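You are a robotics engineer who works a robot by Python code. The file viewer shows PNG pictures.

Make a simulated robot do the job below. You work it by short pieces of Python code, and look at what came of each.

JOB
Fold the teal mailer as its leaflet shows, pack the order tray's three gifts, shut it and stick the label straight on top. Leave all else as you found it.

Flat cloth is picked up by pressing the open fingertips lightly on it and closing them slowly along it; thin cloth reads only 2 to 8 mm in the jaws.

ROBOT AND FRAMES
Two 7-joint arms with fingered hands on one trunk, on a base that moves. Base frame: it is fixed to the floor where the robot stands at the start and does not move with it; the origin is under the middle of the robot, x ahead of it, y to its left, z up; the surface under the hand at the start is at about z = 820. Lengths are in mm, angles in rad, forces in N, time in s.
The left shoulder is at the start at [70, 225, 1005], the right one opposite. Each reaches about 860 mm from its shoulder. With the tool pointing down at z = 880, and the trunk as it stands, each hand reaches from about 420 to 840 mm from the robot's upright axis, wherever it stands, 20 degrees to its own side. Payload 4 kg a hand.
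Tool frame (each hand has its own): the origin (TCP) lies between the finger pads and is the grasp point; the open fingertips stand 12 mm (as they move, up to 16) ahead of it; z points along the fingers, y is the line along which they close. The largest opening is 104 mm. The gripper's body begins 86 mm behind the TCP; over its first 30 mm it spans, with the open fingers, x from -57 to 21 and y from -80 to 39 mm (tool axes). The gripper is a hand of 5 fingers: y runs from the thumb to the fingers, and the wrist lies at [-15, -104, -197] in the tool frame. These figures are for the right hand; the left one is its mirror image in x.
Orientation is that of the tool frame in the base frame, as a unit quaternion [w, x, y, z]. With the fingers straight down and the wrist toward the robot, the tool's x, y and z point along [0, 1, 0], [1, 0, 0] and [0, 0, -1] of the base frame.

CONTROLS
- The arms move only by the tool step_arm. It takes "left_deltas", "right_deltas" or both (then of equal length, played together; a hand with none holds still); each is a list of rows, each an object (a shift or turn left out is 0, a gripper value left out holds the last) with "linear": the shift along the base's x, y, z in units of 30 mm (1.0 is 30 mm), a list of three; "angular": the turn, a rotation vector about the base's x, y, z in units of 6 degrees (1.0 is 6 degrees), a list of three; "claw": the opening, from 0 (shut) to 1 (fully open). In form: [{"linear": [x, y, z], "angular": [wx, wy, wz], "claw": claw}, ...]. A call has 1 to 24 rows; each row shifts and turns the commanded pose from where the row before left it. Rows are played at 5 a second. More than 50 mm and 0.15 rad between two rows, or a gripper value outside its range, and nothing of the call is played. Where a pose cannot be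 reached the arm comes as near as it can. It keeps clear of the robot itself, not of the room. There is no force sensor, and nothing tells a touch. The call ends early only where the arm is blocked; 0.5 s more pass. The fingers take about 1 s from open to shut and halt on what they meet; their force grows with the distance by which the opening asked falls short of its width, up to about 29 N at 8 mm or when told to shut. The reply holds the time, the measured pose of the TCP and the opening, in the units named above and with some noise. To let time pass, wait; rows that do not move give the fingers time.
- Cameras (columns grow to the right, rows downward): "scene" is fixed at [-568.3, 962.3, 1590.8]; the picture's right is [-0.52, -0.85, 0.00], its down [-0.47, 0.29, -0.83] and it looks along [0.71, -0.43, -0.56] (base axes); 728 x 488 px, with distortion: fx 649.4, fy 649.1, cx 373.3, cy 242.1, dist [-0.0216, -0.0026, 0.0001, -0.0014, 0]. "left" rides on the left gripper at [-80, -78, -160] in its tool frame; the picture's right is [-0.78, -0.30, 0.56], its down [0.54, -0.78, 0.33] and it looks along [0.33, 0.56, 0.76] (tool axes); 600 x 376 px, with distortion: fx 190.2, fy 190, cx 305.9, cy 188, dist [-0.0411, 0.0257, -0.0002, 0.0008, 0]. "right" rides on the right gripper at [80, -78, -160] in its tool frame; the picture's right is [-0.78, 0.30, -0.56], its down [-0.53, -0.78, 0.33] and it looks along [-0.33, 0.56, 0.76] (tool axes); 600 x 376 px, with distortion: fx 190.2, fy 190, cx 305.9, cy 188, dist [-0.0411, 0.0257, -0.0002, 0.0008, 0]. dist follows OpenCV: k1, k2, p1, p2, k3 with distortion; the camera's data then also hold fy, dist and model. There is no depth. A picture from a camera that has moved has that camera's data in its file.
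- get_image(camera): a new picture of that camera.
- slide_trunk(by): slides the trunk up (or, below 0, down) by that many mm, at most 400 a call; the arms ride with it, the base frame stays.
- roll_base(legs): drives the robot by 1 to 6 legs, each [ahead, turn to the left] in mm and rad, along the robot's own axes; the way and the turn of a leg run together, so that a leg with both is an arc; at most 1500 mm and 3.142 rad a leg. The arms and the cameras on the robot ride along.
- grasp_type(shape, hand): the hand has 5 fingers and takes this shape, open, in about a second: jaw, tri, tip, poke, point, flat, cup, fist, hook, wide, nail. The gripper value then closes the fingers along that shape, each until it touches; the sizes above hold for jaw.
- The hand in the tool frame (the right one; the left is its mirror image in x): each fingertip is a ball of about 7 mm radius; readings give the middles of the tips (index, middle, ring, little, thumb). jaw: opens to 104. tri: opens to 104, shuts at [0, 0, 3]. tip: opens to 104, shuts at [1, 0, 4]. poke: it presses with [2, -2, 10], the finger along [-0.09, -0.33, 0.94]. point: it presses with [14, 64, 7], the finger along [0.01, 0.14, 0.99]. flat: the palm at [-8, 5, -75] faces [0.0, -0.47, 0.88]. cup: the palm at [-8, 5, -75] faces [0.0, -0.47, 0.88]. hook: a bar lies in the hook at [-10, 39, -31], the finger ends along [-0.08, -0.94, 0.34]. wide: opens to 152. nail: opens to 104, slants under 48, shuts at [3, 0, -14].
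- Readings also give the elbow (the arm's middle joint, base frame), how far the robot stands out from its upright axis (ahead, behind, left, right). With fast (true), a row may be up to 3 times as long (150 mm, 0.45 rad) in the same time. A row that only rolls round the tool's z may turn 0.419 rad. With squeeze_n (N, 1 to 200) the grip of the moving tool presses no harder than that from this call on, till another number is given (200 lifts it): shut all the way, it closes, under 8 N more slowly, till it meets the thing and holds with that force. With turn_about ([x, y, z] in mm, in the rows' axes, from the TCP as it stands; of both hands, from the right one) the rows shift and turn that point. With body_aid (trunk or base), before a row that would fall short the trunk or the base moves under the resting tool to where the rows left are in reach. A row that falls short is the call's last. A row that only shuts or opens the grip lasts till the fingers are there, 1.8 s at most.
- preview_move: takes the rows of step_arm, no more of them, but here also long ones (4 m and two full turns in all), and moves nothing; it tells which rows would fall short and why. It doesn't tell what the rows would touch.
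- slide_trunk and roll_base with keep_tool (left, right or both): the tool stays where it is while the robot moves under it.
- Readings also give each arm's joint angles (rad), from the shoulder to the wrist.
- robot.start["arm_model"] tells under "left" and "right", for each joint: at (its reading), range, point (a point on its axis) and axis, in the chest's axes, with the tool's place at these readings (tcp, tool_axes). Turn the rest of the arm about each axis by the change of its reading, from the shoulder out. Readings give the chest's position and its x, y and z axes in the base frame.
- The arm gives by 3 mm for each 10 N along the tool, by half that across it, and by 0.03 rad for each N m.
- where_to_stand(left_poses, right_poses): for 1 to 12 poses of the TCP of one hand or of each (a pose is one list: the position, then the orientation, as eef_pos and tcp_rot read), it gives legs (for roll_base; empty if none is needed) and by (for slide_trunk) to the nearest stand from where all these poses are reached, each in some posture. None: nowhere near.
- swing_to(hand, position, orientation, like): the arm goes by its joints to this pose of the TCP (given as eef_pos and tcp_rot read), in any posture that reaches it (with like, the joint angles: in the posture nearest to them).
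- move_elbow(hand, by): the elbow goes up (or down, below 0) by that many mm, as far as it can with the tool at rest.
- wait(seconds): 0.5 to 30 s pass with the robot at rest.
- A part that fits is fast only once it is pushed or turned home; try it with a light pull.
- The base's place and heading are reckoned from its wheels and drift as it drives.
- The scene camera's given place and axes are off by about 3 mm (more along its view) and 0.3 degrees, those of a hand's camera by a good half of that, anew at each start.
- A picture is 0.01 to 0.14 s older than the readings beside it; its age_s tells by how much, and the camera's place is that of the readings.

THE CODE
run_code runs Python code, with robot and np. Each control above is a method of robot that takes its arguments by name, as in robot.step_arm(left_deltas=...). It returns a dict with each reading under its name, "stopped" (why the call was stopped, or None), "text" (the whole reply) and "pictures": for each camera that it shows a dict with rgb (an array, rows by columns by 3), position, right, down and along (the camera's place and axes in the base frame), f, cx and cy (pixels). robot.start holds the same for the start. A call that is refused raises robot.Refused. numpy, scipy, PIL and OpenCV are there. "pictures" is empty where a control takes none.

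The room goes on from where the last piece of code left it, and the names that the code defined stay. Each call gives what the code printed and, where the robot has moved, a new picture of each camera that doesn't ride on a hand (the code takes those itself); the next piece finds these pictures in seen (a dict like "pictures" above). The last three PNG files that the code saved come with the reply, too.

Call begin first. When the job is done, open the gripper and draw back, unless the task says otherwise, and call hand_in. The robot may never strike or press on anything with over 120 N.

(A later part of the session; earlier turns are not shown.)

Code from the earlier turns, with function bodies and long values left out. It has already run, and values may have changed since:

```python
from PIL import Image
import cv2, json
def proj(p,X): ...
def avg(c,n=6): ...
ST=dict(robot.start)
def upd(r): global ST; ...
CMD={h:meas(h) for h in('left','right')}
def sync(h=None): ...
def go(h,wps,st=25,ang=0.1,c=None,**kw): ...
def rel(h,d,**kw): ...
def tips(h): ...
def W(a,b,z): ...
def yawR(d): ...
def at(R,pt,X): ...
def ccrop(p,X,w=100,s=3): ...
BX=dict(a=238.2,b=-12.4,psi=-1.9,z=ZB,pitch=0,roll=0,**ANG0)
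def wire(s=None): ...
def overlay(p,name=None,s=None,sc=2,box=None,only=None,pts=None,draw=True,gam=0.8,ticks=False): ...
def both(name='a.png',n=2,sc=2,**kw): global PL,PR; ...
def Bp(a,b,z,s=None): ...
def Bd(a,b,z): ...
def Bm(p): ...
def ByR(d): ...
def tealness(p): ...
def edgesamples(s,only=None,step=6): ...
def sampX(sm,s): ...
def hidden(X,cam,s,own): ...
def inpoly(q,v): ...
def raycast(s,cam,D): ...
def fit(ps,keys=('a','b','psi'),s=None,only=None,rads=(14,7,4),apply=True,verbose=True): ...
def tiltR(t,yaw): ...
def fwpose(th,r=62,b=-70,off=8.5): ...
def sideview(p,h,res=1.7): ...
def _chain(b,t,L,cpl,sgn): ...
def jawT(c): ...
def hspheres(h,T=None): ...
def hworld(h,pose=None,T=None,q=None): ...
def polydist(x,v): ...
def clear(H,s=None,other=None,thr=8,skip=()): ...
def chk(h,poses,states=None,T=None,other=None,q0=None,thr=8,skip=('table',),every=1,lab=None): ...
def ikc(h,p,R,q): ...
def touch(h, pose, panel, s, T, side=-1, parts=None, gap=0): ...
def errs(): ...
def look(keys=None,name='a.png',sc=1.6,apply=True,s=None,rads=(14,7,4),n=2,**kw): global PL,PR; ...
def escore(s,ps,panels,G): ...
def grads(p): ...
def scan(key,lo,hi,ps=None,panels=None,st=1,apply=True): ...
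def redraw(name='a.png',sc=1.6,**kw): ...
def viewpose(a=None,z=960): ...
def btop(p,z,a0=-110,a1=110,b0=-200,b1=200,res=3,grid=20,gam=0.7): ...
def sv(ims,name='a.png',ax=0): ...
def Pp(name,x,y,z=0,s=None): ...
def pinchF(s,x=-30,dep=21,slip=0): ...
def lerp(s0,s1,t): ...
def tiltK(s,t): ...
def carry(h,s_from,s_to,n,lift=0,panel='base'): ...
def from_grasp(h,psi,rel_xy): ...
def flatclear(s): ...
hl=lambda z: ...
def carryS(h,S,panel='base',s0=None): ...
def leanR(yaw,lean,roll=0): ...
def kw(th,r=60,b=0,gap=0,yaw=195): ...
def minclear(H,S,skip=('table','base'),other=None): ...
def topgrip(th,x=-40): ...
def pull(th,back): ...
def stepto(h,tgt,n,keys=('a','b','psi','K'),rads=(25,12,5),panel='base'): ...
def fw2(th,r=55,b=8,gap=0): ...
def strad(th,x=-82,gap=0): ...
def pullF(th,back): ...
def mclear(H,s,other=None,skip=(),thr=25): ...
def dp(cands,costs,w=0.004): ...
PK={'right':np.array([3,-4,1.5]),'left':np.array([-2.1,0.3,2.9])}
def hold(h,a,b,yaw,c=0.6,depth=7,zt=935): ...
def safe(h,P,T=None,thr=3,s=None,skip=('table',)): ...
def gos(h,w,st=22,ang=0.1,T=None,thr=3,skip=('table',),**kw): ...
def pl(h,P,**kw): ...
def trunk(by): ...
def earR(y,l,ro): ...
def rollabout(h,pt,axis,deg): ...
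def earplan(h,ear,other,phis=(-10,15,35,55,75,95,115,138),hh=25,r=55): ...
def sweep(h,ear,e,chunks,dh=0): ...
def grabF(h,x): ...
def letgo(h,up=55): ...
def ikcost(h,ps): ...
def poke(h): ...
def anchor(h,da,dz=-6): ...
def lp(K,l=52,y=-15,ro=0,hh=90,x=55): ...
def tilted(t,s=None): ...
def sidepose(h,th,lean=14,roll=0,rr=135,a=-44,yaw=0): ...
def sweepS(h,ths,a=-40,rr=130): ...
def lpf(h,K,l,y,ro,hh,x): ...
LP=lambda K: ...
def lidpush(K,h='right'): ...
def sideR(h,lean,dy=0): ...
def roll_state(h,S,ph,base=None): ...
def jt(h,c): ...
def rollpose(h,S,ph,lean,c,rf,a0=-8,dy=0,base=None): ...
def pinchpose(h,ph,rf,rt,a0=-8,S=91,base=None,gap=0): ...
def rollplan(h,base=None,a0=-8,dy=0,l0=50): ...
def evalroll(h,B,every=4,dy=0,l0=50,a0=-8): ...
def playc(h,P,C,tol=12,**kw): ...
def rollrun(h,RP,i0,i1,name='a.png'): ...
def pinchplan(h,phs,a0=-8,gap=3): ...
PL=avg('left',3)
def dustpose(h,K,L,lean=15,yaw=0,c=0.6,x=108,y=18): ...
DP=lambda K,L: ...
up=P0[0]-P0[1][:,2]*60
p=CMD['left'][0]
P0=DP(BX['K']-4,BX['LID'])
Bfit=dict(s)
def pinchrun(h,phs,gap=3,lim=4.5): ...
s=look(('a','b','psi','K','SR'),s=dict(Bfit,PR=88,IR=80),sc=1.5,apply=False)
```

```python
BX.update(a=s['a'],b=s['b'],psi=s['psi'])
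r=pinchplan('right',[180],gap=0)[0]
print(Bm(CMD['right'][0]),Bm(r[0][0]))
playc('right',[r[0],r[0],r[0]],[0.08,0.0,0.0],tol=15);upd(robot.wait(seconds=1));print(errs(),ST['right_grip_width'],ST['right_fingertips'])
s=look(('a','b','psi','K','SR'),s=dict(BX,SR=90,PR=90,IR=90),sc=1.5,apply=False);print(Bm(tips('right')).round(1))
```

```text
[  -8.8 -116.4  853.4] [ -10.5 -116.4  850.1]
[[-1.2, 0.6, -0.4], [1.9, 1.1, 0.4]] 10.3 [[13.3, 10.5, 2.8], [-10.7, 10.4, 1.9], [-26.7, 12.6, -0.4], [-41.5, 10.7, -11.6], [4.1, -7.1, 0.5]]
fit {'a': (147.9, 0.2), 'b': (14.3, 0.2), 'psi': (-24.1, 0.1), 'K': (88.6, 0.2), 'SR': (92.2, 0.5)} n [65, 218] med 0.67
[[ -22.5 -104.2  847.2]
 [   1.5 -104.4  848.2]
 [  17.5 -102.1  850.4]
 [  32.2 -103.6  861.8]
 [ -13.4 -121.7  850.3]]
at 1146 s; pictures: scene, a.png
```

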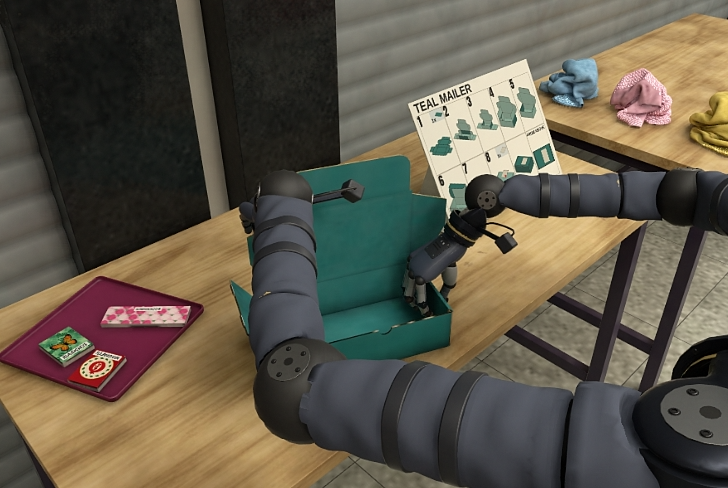

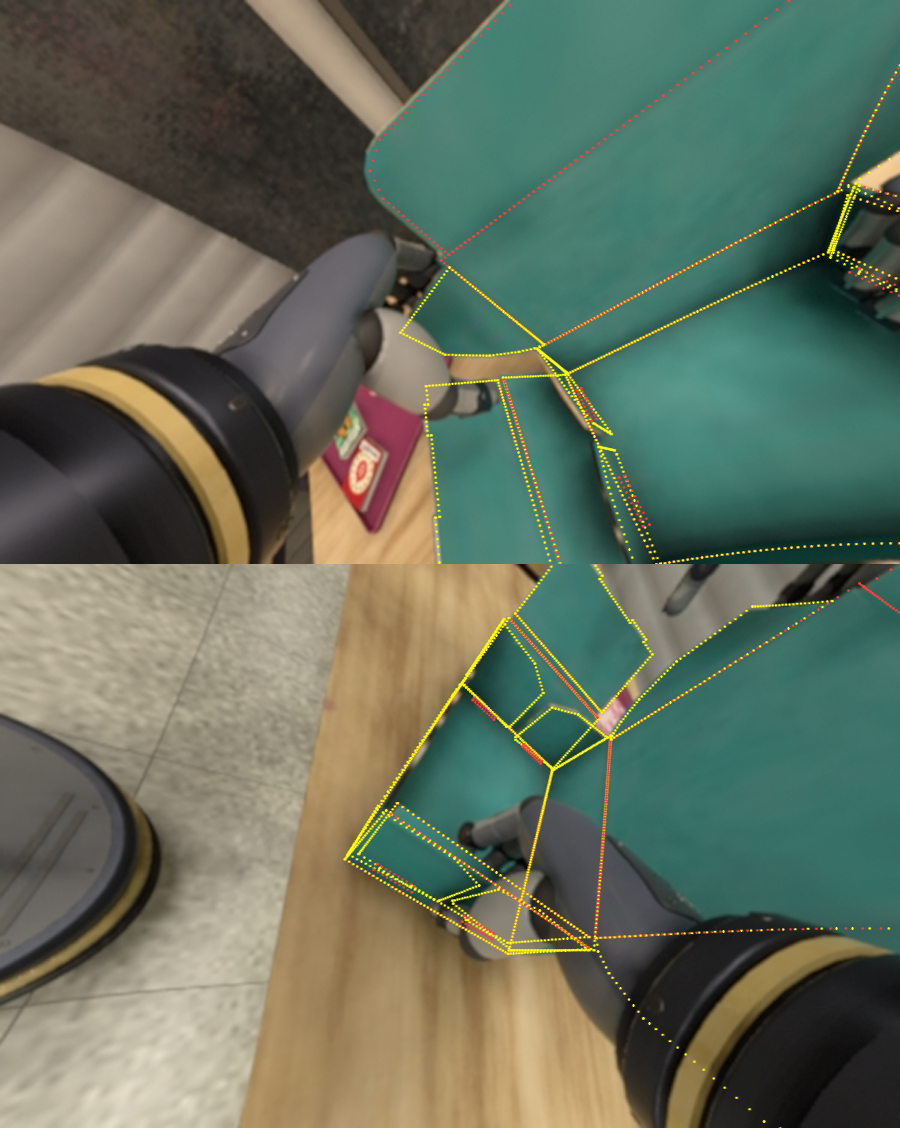

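```python
BX.update(a=s['a'],b=s['b'],psi=s['psi'])
for c in (0.14,0.22,0.32):
    playc('right',[CMD['right']],[c]);upd(robot.wait(seconds=0.5));print(ST['right_grip_width'],np.array(ST['right_fingertips'])[:,1].tolist())
s=look(('a','b','psi','K','SR'),s=dict(BX,SR=90,PR=90,IR=90),sc=1.5,apply=False,draw=False)
```

```text
15.2 [12.8, 14.2, 14.4, 14.5, -7.6]
23.6 [17.0, 18.6, 16.7, 16.8, -12.2]
33.3 [23.7, 24.1, 24.1, 25.8, -24.6]
fit {'a': (146.2, 0.2), 'b': (8.6, 0.2), 'psi': (-22.7, 0.1), 'K': (88.3, 0.2), 'SR': (91.0, 0.6)} n [76, 231] med 0.61
at 1151 s; pictures: scene, a.png
```

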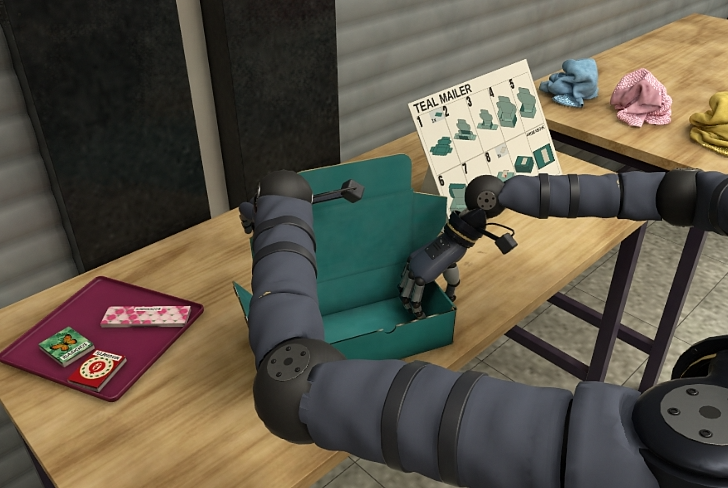

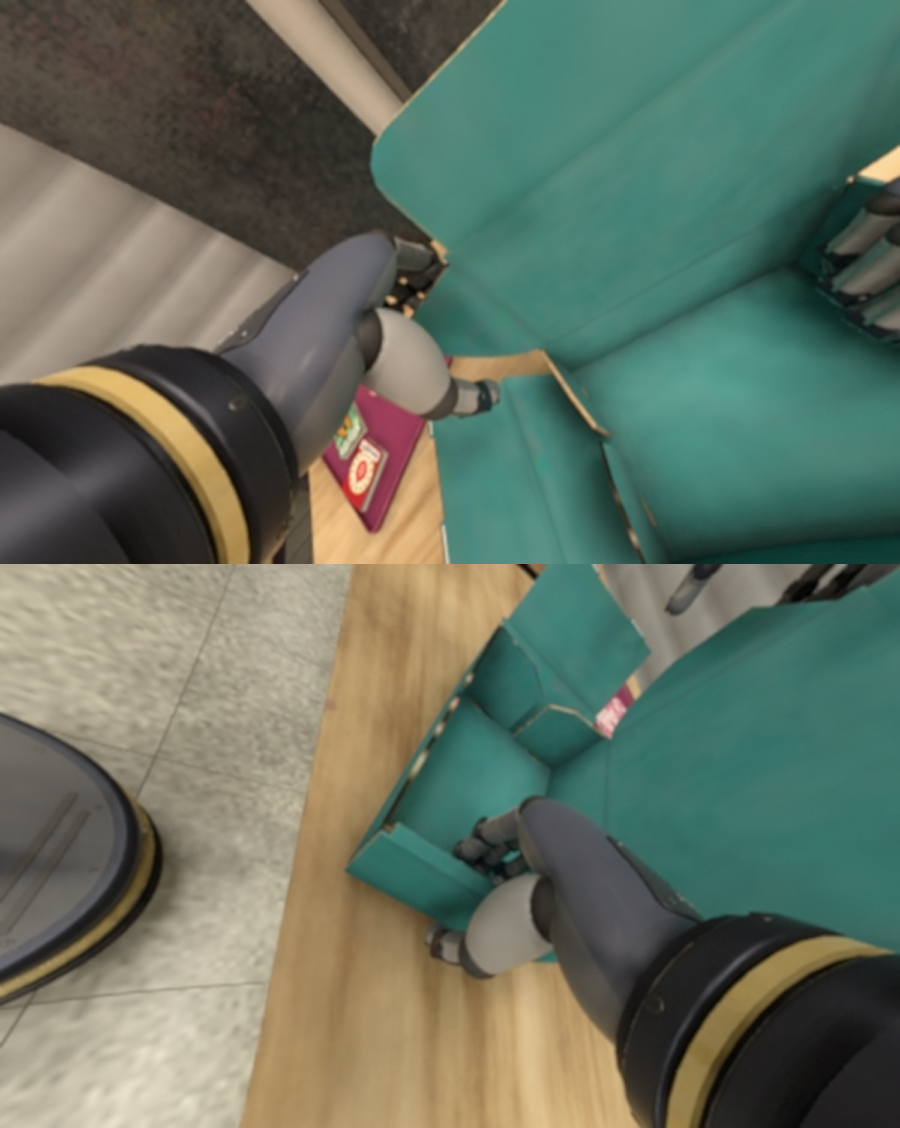

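```python
BX.update(s)
PS=avg('scene',6)
print(Bm(tips('right')).round(1))
sv([ccrop(PL,Bp(30,-100,850),w=60,s=7),ccrop(PS,Bp(0,-110,860),w=60,s=7)])
```

```text
[[ -15.2  -89.8  843.8]
 [   2.   -89.6  843.2]
 [  19.2  -89.7  847.1]
 [  33.6  -87.7  859.6]
 [  -9.3 -138.1  845.6]]
at 1151 s; pictures: a.png
```

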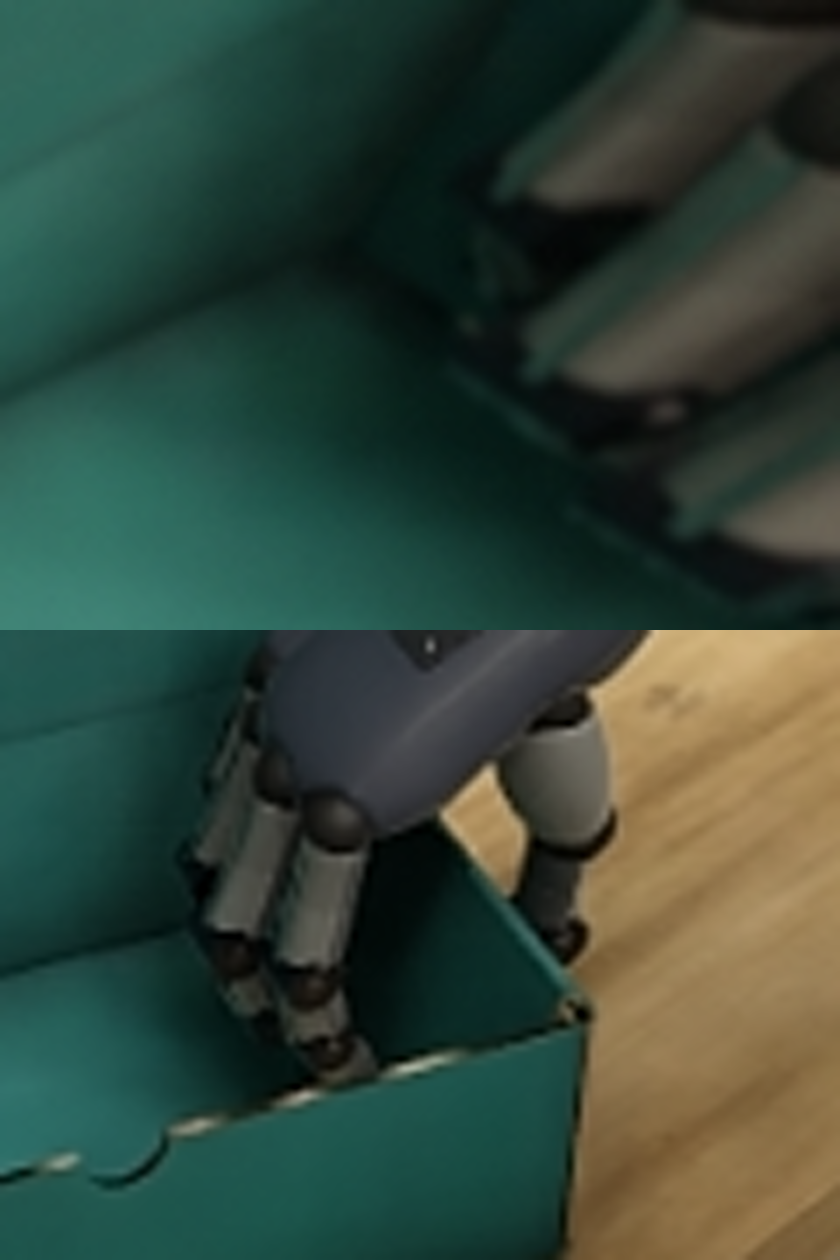

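```python
def zo(p,X,s,w=70,sc=6,only=None,gam=0.55):
    u,v=proj(p,X)[0];u=int(np.clip(u,w,p['rgb'].shape[1]-w));h=w*3//4;v=int(np.clip(v,h,p['rgb'].shape[0]-h))
    im=cv2.resize(p['rgb'][v-h:v+h,u-w:u+w],None,fx=sc,fy=sc,interpolation=cv2.INTER_CUBIC);im=(255*(im/255.)**gam).astype('u1')
    if s is not None:
        Wr=wire(s)
        for k in only:
            V=np.array(Wr[k]);P=np.concatenate([np.linspace(V[i-1],V[i],max(2,int(np.linalg.norm(V[i]-V[i-1])/3))) for i in range(len(V))])
            for x,y in (proj(p,P)-[u-w,v-h]+.5)*sc: cv2.circle(im,(int(x),int(y)),1,(255,255,0),-1)
    return im
X=Bp(30,-100,850)
sv([zo(PL,X,dict(BX,SR=90,PR=90,IR=90),only=['IR','base']),zo(PL,X,dict(BX,SR=90,PR=85,IR=76),only=['IR','base'])])
```

```text
at 1151 s; pictures: a.png
```

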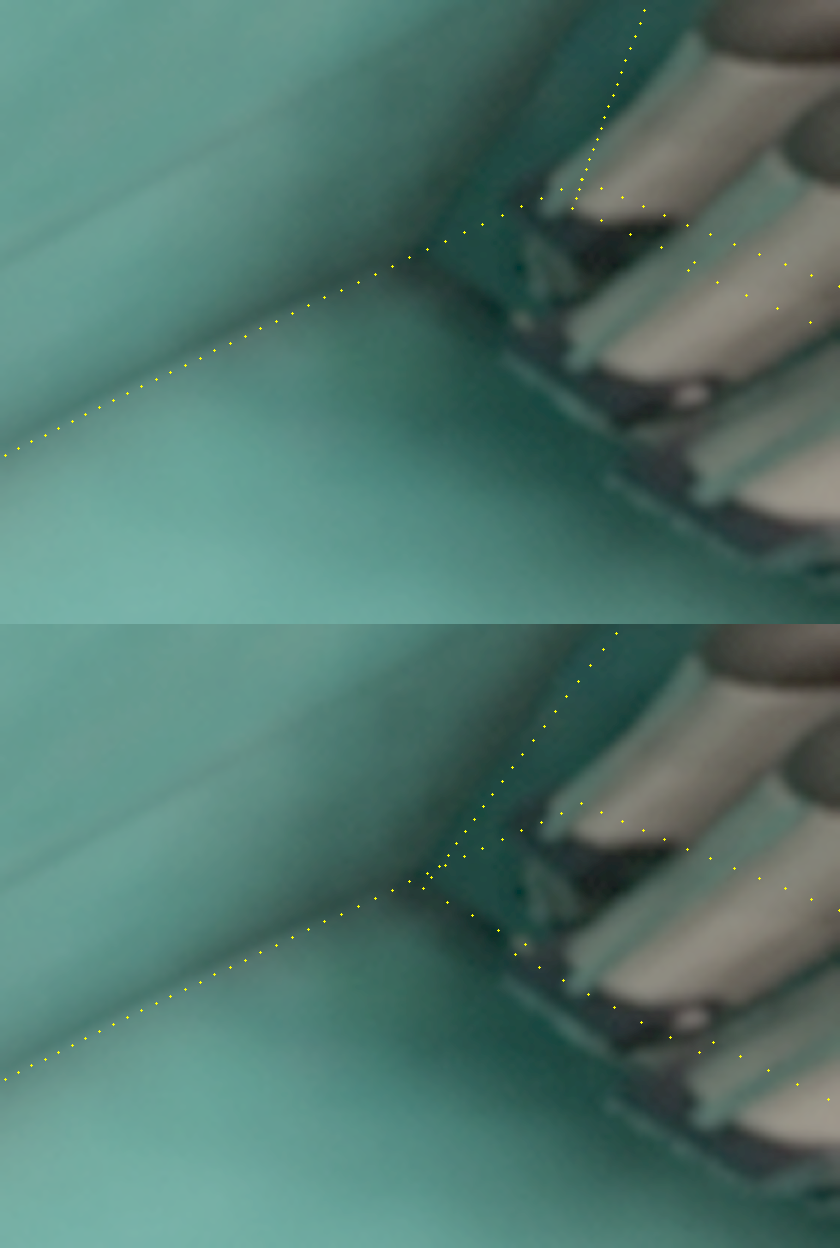

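```python
PR=avg('right',8)
X=Bp(-60,-118,895)
ims=[zo(PR,X,None,w=44,sc=7)]+[zo(PR,X,dict(BX,SR=91,PR=P,IR=161-P),w=44,sc=7,only=['PR','SR','F']) for P in (50,70,90)]
Image.fromarray(np.vstack([np.hstack(ims[:2]),np.hstack(ims[2:])])).save('a.png')
```

```text
at 1151 s; pictures: a.png
```

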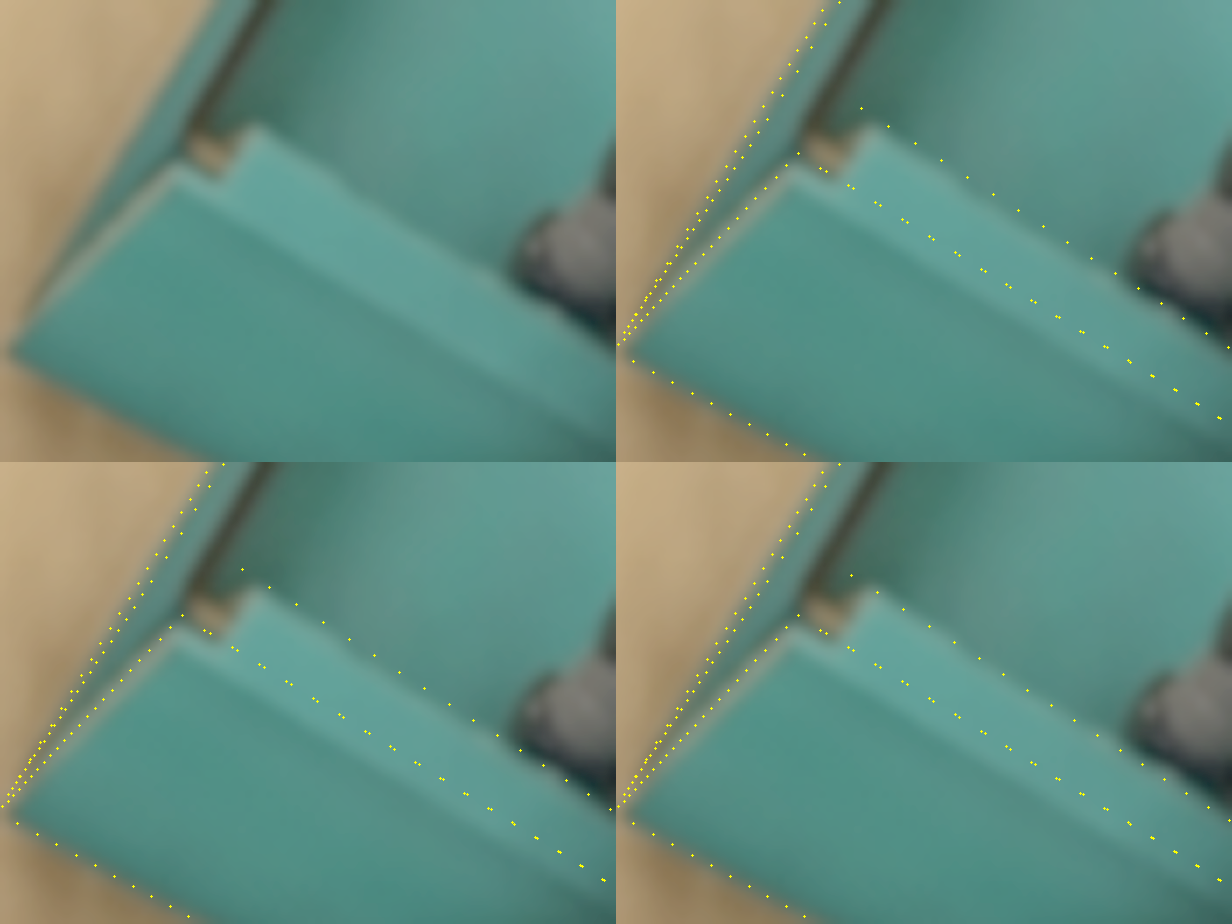

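```python
BX.update(SR=90,PR=85,IR=76)
p,R=CMD['right'];print(Bm(p))
def dragpinch(h,b=-116,z0=862,z1=840,a=-10):
    p,R=CMD[h];R=sideR(h,-1)
    playc(h,[(Bp(a,b,(z0+p[2])/2),R),(Bp(a,b,z0),R),(Bp(a,b,z0),R)],[0.25,0.18,0.18])
    zs=np.linspace(z0,z1,10)[1:];cs=[0.14,0.10,0.10,0.06,0.06,0.0,0.0,0.0,0.0]
    for k in (slice(0,5),slice(5,9)):
        playc(h,[(Bp(a,b,z),R) for z in zs[k]],cs[k],tol=16);print(errs(),ST[h+'_grip_width'],np.array(ST[h+'_fingertips'])[:,1:].tolist())
dragpinch('right')
upd(robot.wait(seconds=0.5))
for c in (0.07,0.14,0.22,0.32):
    playc('right',[CMD['right']],[c],tol=16);upd(robot.wait(seconds=0.5));print(errs()[1],ST['right_grip_width'],np.array(ST['right_fingertips'])[:,1].tolist())
s=look(('a','b','psi','K','SR'),s=dict(BX,SR=90,PR=90,IR=90),sc=1.5,apply=True,draw=False)
X=Bp(30,-100,850);sv([zo(PL,X,dict(BX,SR=90,PR=90,IR=90),only=['IR','base'])])
```

```text
[  -8.7 -113.5  850.1]
[[-1.5, 0.7, -0.1], [-0.4, 0.9, 1.9]] 9.5 [[10.6, 3.6], [10.0, 1.9], [10.3, -0.4], [9.7, -12.4], [-7.8, 1.9]]
[[-2.6, 0.3, -0.0], [-1.0, 1.2, 10.0]] 7.9 [[8.4, 2.8], [9.0, 2.4], [9.8, -0.1], [8.4, -12.5], [-9.4, 1.7]]
[0.7, -0.3, 1.7] 8.8 [9.9, 11.9, 9.6, 9.3, -10.2]
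[0.5, -0.3, 0.4] 14.1 [13.4, 12.8, 12.9, 13.0, -12.9]
[0.5, -0.1, 0.8] 24.1 [19.4, 18.6, 19.0, 20.5, -21.1]
[0.6, -0.1, 0.7] 35.6 [24.0, 23.5, 24.0, 25.9, -24.3]
fit {'a': (142.2, 0.1), 'b': (3.9, 0.2), 'psi': (-23.0, 0.1), 'K': (88.1, 0.2), 'SR': (89.5, 1.7)} n [82, 222] med 0.5
at 1161 s; pictures: scene, a.png
```

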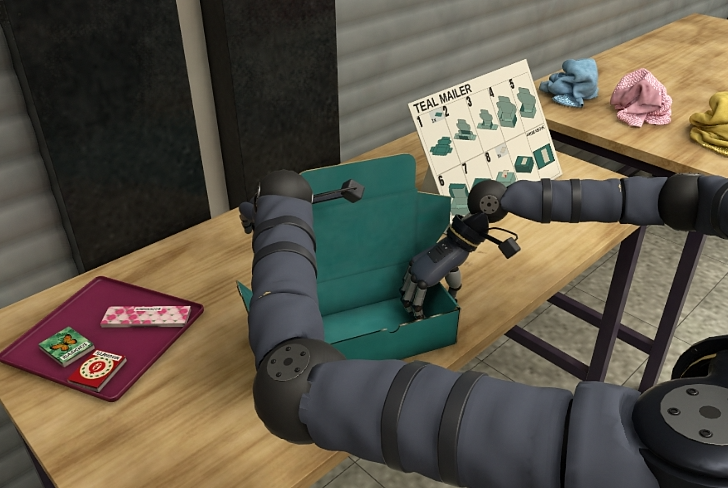

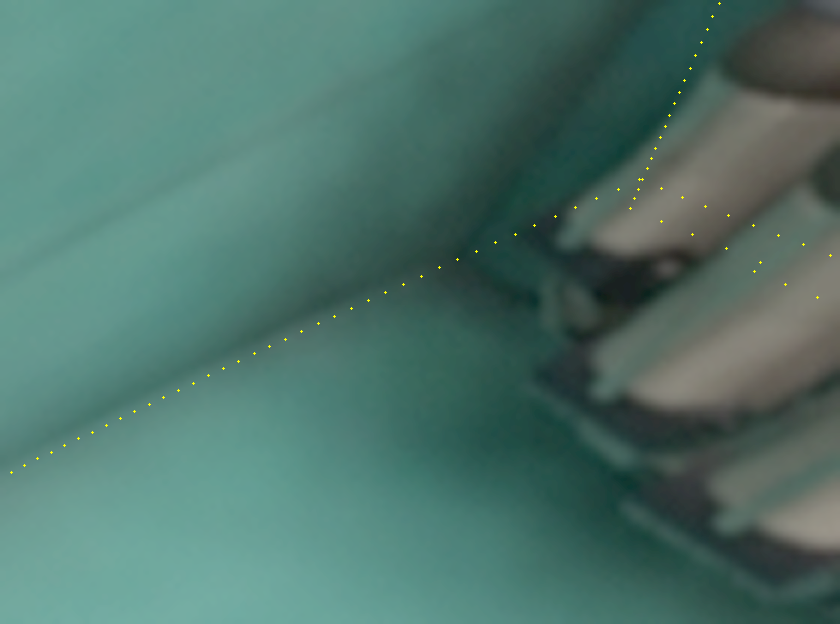

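```python
R=sideR('right',-1)
playc('right',[(Bp(-10,-116,850),R)]*4,[0.24,0.16,0.08,0.0],tol=16);upd(robot.wait(seconds=0.5));print(errs(),ST['right_grip_width'],ST['right_fingertips'])
p,R=CMD['left']
go('left',[p+Bd(14,0,0),p+Bd(14,0,0)-R[:,2]*55],st=12,tol=9)
s=look(('a','b','psi','K','LID'),s=dict(BX,SR=90,PR=90,IR=90,K=86,LID=-2),sc=1.3)
HR=hworld('right')
res=[]
for yaw in (-20,-40,-60,-80):
  for lean in (0,20,40):
    for a in (-130,-100,-20,10):
      for b in (-20,20,60):
        for z in (860,910,940):
            ps=(Bp(a,b,z),leanR(yaw,lean));cam=ps[0]+ps[1]@[-80,-78,-160];cb=Bm(cam)
            if cb[1]<-20: continue
            X=Bp(45,-114,823);v=X-cam;d=np.linalg.norm(v);ang=np.degrees(np.arccos(v@(ps[1]@[0.33,0.56,0.76])/d))
            if ang>42: continue
            if clear(hworld('left',ps,jawT(.3)),BX,HR,thr=12): continue
            res.append((round(d),round(ang),yaw,lean,a,b,z,cb.round().tolist(),round(float(ikcost('left',ps)),1)))
res.sort();print(*res[:14],sep='\n')
```

```text
[[-0.9, 0.1, -1.0], [0.3, -0.3, 0.9]] 10.9 [[8.6, 11.1, 2.9], [-10.9, 12.4, 2.9], [-26.9, 13.0, -1.2], [-43.2, 11.4, -13.8], [2.6, -7.5, -0.8]]
fit {'a': (147.4, 0.2), 'b': (7.8, 0.3), 'psi': (-24.6, 0.1), 'K': (89.7, 0.4), 'LID': (-0.8, 0.5)} n [119, 233] med 0.6
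(264, 27, -20, 20, 10, 20, 860, [-138.0, -11.0, 984.0], 0.2)
(291, 19, -40, 0, -20, 20, 860, [-131.0, 9.0, 1020.0], 0.0)
(291, 32, -20, 40, 10, 20, 910, [-170.0, 0.0, 982.0], 1.7)
(297, 28, -20, 20, 10, 20, 910, [-138.0, -11.0, 1034.0], 0.0)
(298, 23, -40, 40, 10, -20, 910, [-166.0, 23.0, 982.0], 0.0)
(303, 17, -40, 20, 10, -20, 910, [-140.0, 1.0, 1034.0], 0.0)
(304, 2, -60, 20, -20, -20, 860, [-153.0, 51.0, 984.0], 0.0)
(308, 14, -60, 0, -20, 20, 860, [-128.0, 48.0, 1020.0], 0.0)
(309, 35, -20, 40, 10, 20, 940, [-170.0, 0.0, 1012.0], 1.4)
(309, 37, -20, 40, 10, 60, 910, [-170.0, 40.0, 982.0], 2.4)
(310, 5, -80, 20, -20, -20, 860, [-121.0, 92.0, 984.0], 104.6)
(310, 26, -40, 0, -20, 60, 860, [-131.0, 49.0, 1020.0], 0.0)
(313, 19, -60, 40, 10, -20, 910, [-141.0, 81.0, 982.0], 0.0)
(313, 34, -20, 20, 10, 60, 910, [-138.0, 29.0, 1034.0], 0.0)
at 1165 s; pictures: scene, a.png
```

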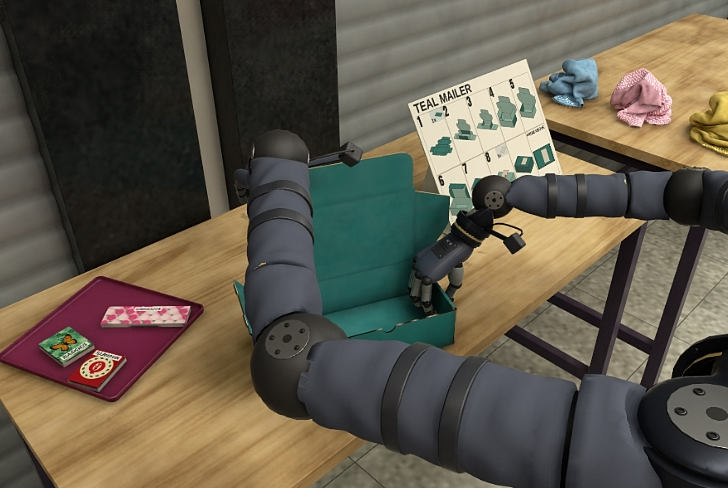

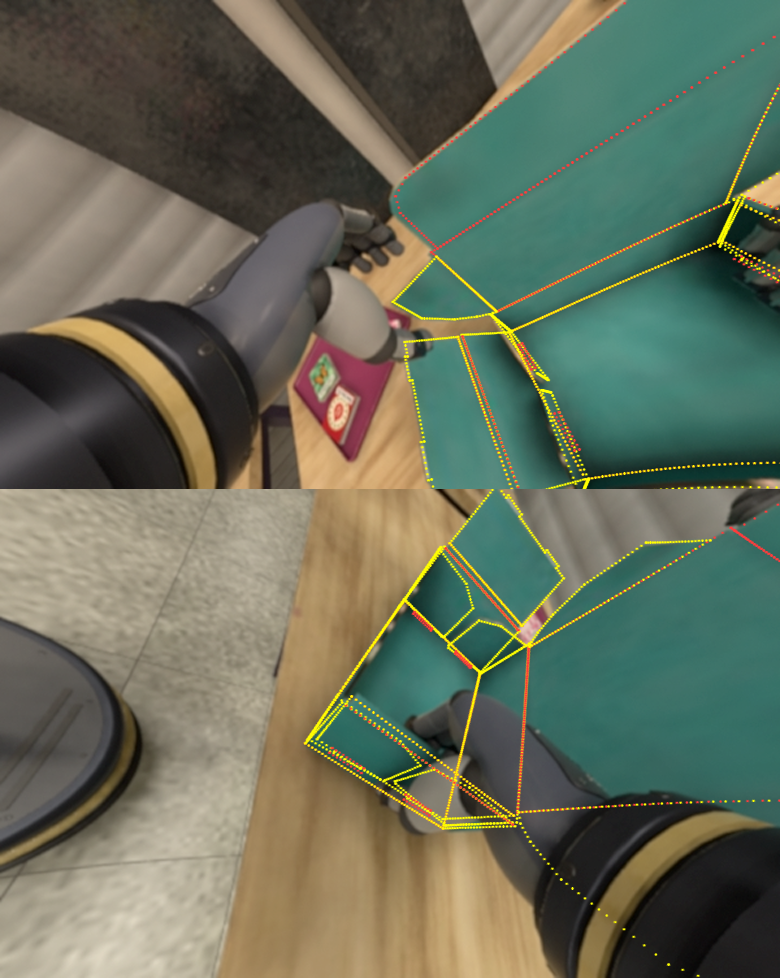

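```python
p,R=CMD['left']
gos('left',[p+Bd(-90,20,0),(W(-40,230,1060),yawR(-20))],T=jawT(.6))
poke('left');sync('left')
ps=(Bp(10,20,865),leanR(-20,20))
gos('left',[(Bp(-60,40,980),ps[1]),(Bp(-10,20,920),ps[1]),ps],T='poke')
s=look(('a','b','psi','K'),sc=1.3,name='b.png');PL=avg('left',10)
X=Bp(20,-114,845);sv([zo(PL,X,None,w=64,sc=7),zo(PL,X,BX,w=64,sc=7,only=['IR','base','PR'])])
```

```text
tip [-2.5  0.3  2.9] [ -6.4  -3.  -40.8]
fit {'a': (147.0, 0.1), 'b': (4.9, 0.2), 'psi': (-25.1, 0.1), 'K': (89.4, 0.2)} n [111, 188] med 0.78
at 1177 s; pictures: scene, b.png, a.png
```

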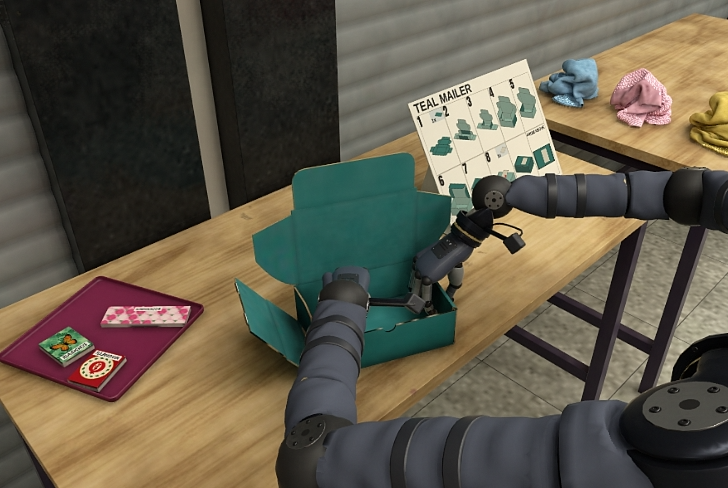

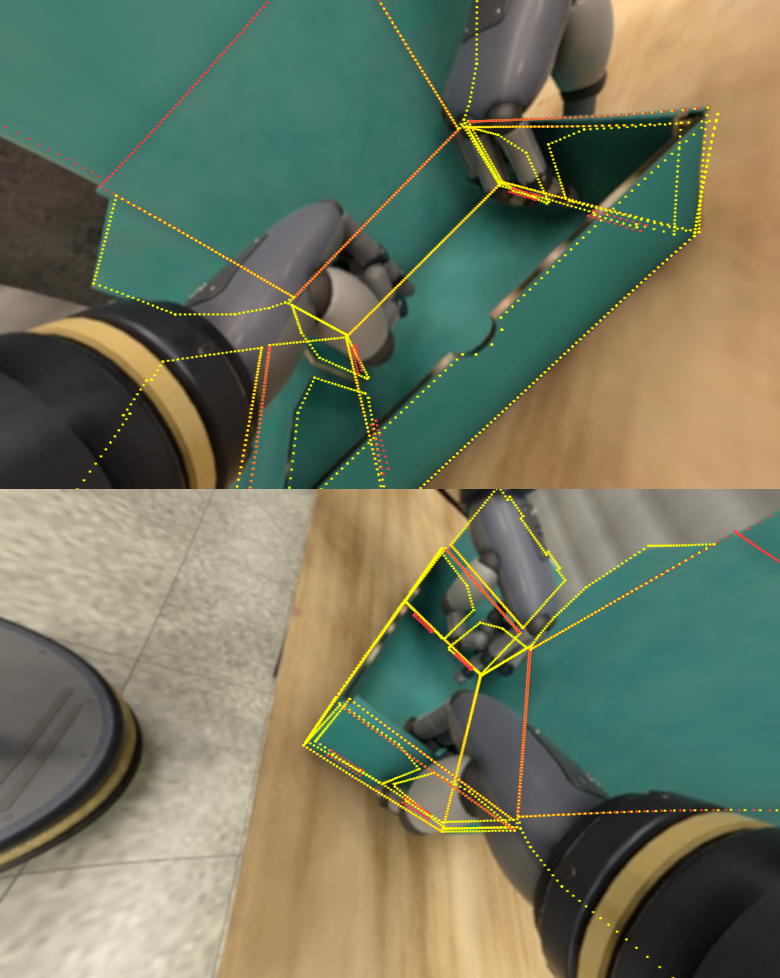

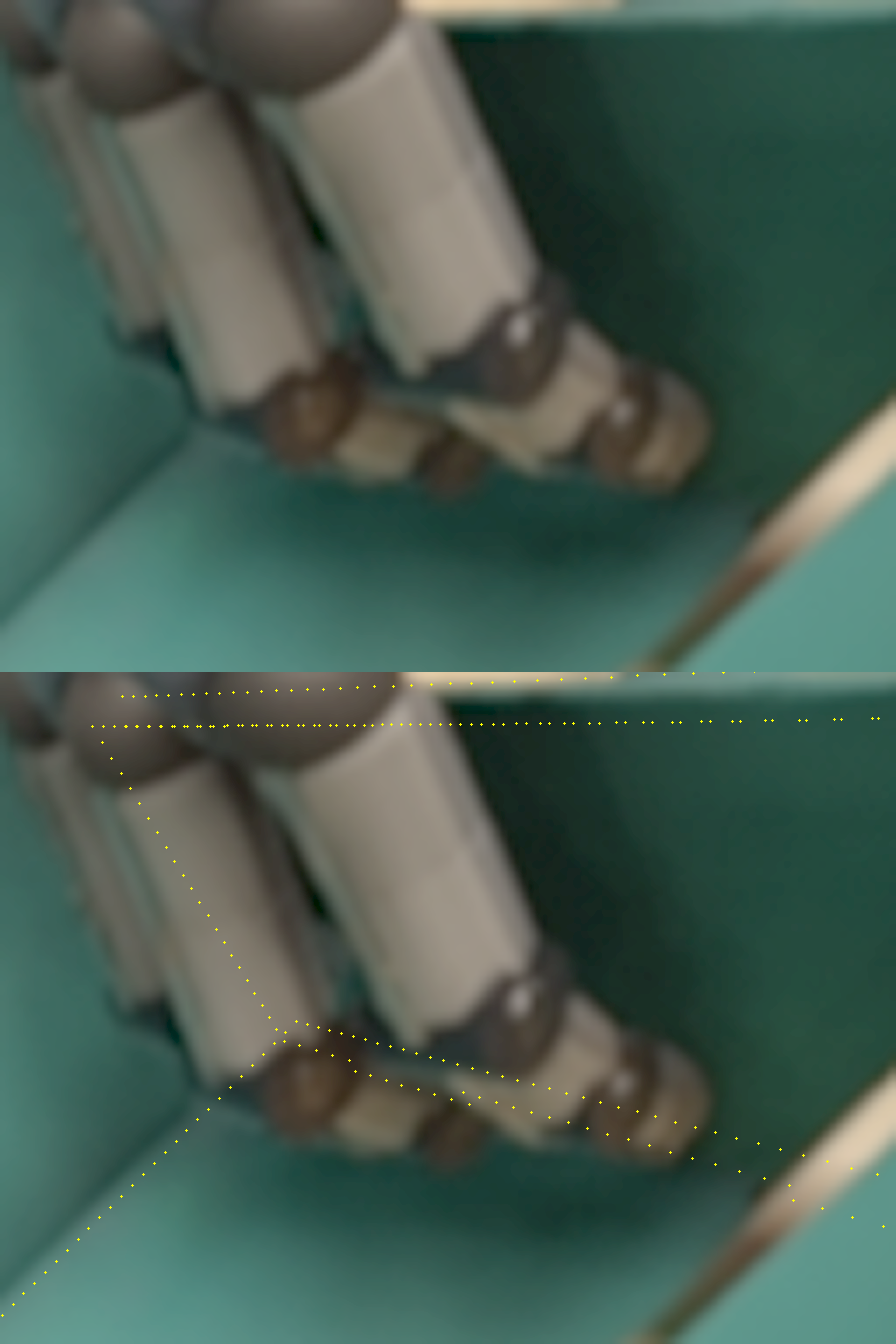

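```python
scan('F',82,100,panels=['F','FL'])
s=fit([PL,PR],keys=('a','b','psi','K','F'),apply=True)
X=Bp(-55,-116,897)
ims=[zo(PL,X,None,w=44,sc=7)]+[zo(PL,X,dict(BX,SR=91.5,PR=P,IR=181-P),w=44,sc=7,only=['PR','F']) for P in (50,70,90)]
Image.fromarray(np.vstack([np.hstack(ims[:2]),np.hstack(ims[2:])])).save('a.png')
print(Bm(tips('right')).round(1))
HR=hworld('right');res=[]
for yaw in (15,0,-15,-30,-45):
  for lean in (30,40,50,60):
    for ro in (-30,0,30):
        ps=at(earR(yaw,lean,ro),PK['left'],Bp(-57,-114,907))
        c=clear(hworld('left',ps,'poke'),BX,HR,thr=25,skip=tuple(('It',k) for k in('PR','IR','SR','FR','F')))
        d=ps[1]@[0.09,-0.33,0.94]
        res.append((round(min(list(c.values())+[25])),round(np.degrees(np.arccos(-d[2]))),yaw,lean,ro,round(float(ikcost('left',ps)),1),min(c,key=c.get) if c else ''))
res=[r for r in res if r[0]>=5];res.sort(key=lambda r:r[1]);print(*res[:16],sep='\n')
```

```text
scan F [(91.0, 6.92)]
fit {'a': (146.7, 0.1), 'b': (5.0, 0.2), 'psi': (-25.1, 0.1), 'K': (89.3, 0.1), 'F': (89.3, 0.2)} n [107, 185] med 0.5
[[ -17.1 -109.8  847.5]
 [   1.6 -109.5  848.9]
 [  16.6 -107.8  853. ]
 [  33.3 -107.4  863.5]
 [ -10.3 -128.2  849.7]]
(12, 12, 15, 30, -30, 0.0, 'Im-PR')
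(11, 12, 15, 30, 0, 0.0, 'Im-PR')
(11, 12, 0, 30, -30, 0.0, 'Im-PR')
(11, 12, 0, 30, 0, 0.0, 'Im-PR')
(11, 12, -15, 30, -30, 0.0, 'Im-PR')
(11, 12, -15, 30, 0, 0.0, 'Im-PR')
(11, 12, -30, 30, -30, 0.0, 'Im-PR')
(11, 12, -30, 30, 0, 0.1, 'Im-PR')
(10, 12, -45, 30, -30, 0.0, 'Ip/palm')
(11, 12, -45, 30, 0, 0.9, 'Tm-F')
(11, 21, 15, 30, 30, 0.0, 'Im-SR')
(12, 21, 15, 40, -30, 0.0, 'Im-PR')
(9, 21, 15, 40, 0, 0.0, 'Tm-SR')
(11, 21, 0, 30, 30, 0.0, 'Im-SR')
(12, 21, 0, 40, -30, 0.0, 'Im-PR')
(9, 21, 0, 40, 0, 0.0, 'Tm-F')
at 1177 s; pictures: a.png
```

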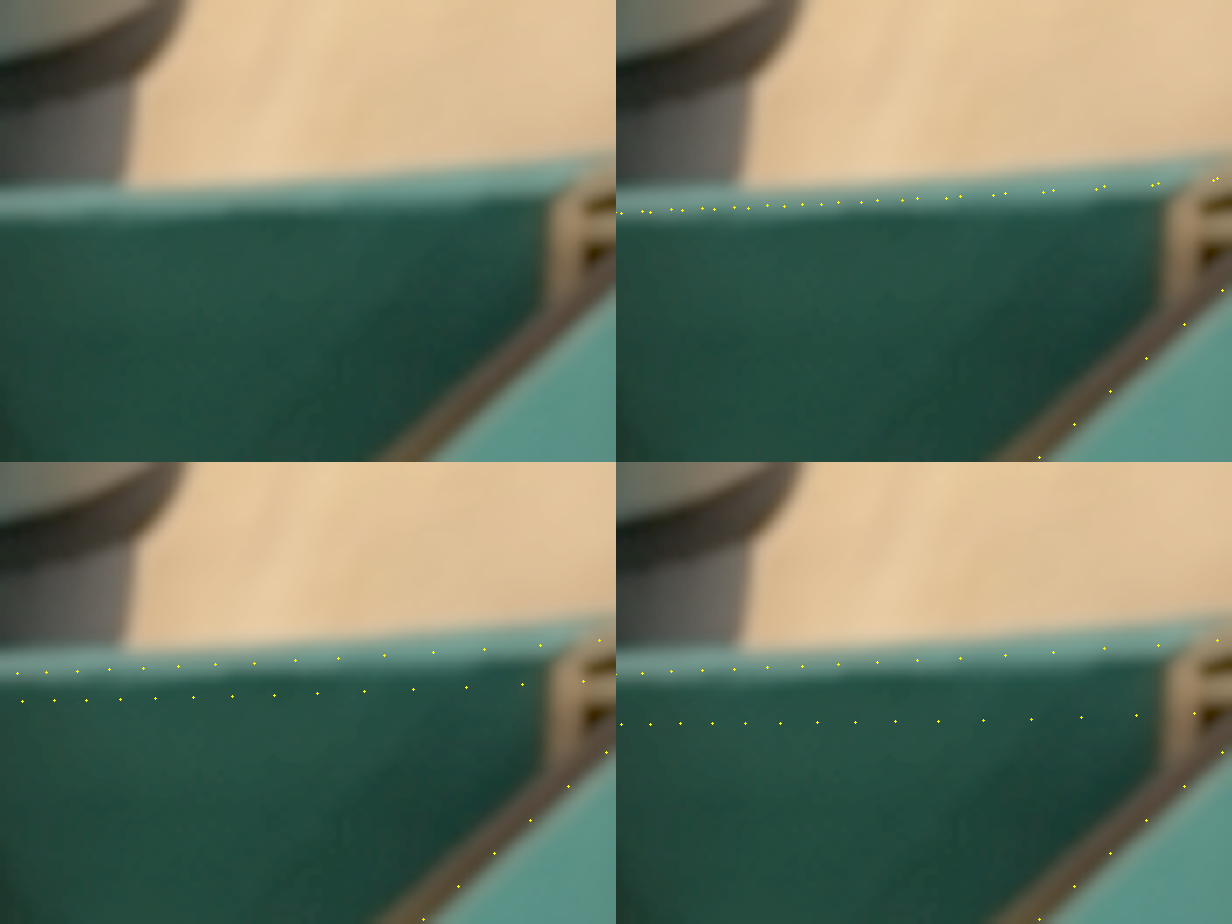

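```python
BX.update(SR=91.5,PR=60,IR=121)
RPs=earR(0,30,-15)
SPp=lambda z,b=-113,a=-55:at(RPs,PK['left'],Bp(a,b,z))
p,R=CMD['left']
gos('left',[p+Bd(-15,0,70),(SPp(950,-70,-75)[0],RPs),SPp(935),SPp(918)],T='poke',thr=3)
s=look(('a','b','psi','K'),sc=1.3,name='b.png',n=4);print(Bm(tips('left'))[0],Bm(tips('right')).round(1),errs())
X=Bp(-55,-114,903);sv([zo(PL,X,BX,w=44,sc=7,only=['PR','F']),zo(PR,X,BX,w=44,sc=7,only=['PR','F'])],ax=1)
```

```text
fit {'a': (148.3, 0.2), 'b': (3.4, 0.2), 'psi': (-26.0, 0.1), 'K': (88.8, 0.1)} n [128, 159] med 0.59
[ -53.6 -113.1  920.6] [[ -15.2 -109.1  848.4]
 [  -1.  -109.1  850.4]
 [  15.9 -108.4  853. ]
 [  32.9 -106.   863.8]
 [  -8.8 -126.8  849. ]] [[1.5, -0.8, 2.6], [0.3, -0.2, 1.0]]
at 1181 s; pictures: scene, b.png, a.png
```

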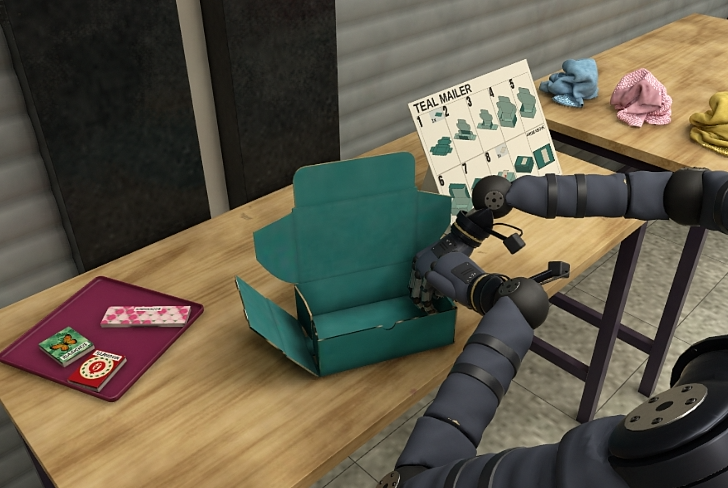

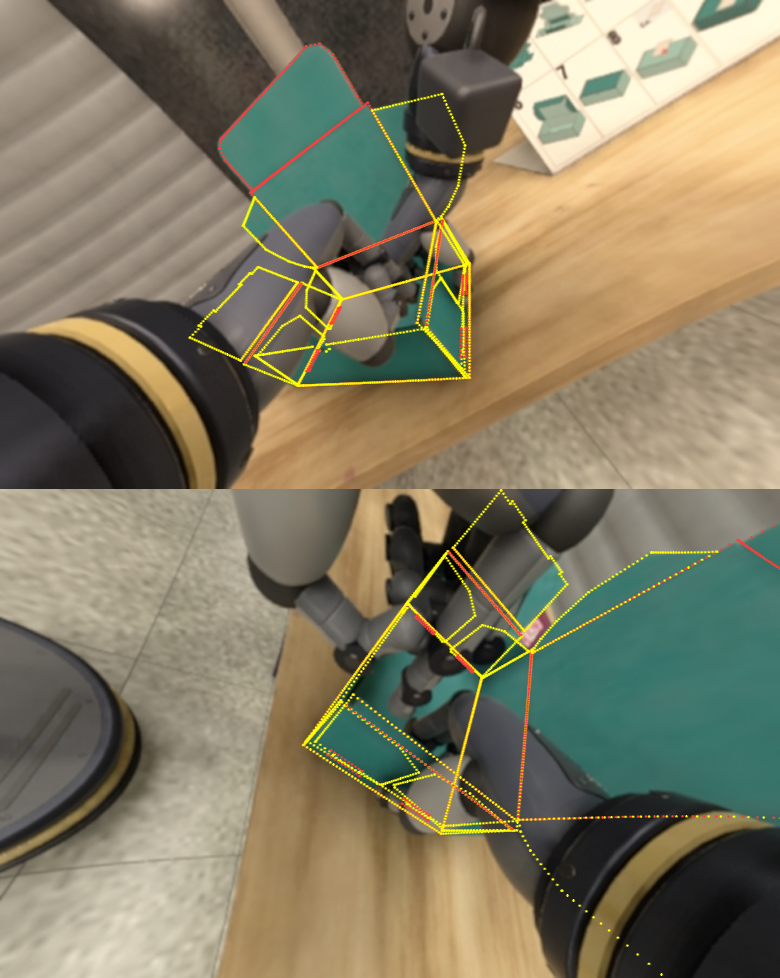

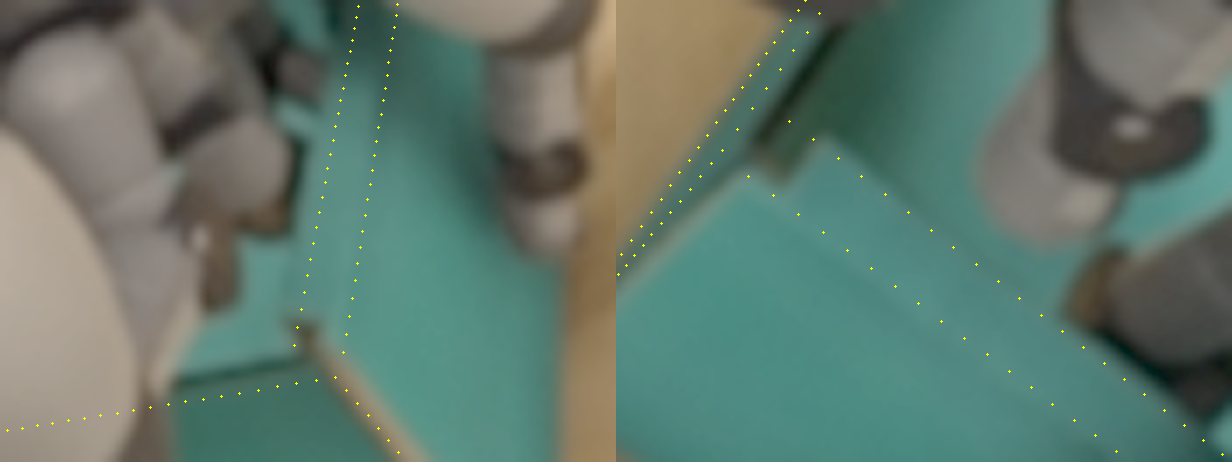

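```python
playc('right',[CMD['right']],[0.13],tol=16);upd(robot.wait(seconds=0.5));print(ST['right_grip_width'],np.array(ST['right_fingertips'])[:,1].tolist())
s=look(('a','b','psi','K'),sc=1.3,n=2)
for z in (912,908,905,902,899,896):
    go('left',[SPp(z,-113)],st=5,tol=16);e=errs()
    print(z,Bm(tips('left'))[0].round(1),e,ST['left_fingertips'][0],np.array(ST['right_fingertips'])[:,1].tolist())
    if e[0][2]>9: break
PL=avg('left',3);PR=avg('right',3)
X=Bp(-55,-114,903);sv([zo(PL,X,BX,w=44,sc=7,only=['PR','F']),zo(PR,X,BX,w=44,sc=7,only=['PR','F'])],ax=1)
```

```text
16.4 [11.7, 10.7, 9.6, 11.8, -11.7]
fit {'a': (152.3, 0.2), 'b': (-0.8, 0.2), 'psi': (-28.3, 0.1), 'K': (89.9, 0.2)} n [125, 176] med 0.38
912 [ -53.1 -112.4  914.4] [[1.9, -0.3, 2.4], [0.4, -0.2, 0.9]] [-2.5, 0.3, 2.9] [12.3, 12.0, 9.3, 10.5, -10.9]
908 [ -54.5 -111.2  911.8] [[1.3, 1.4, 3.8], [0.4, -0.2, 1.1]] [-2.5, 0.3, 2.9] [12.3, 13.4, 9.3, 10.3, -13.3]
905 [ -53.9 -113.7  907.6] [[0.6, -1.1, 2.6], [0.4, -0.2, 1.2]] [-2.5, 0.3, 2.9] [12.3, 13.4, 9.3, 10.3, -14.2]
902 [ -53.3 -113.1  905.3] [[0.8, -0.8, 3.5], [0.3, -0.2, 1.2]] [-2.5, 0.8, 3.4] [12.3, 13.4, 9.3, 10.3, -14.2]
899 [ -53.1 -111.4  902.8] [[1.7, 0.7, 4.0], [0.2, -0.3, 1.1]] [-2.5, 0.8, 3.4] [12.3, 13.4, 9.3, 10.3, -15.1]
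896 [ -52.  -112.1  898.3] [[0.1, 0.1, 2.2], [0.2, -0.6, 1.2]] [-2.6, 3.0, 4.3] [12.3, 13.4, 9.3, 10.3, -15.1]
at 1186 s; pictures: scene, a.png
```

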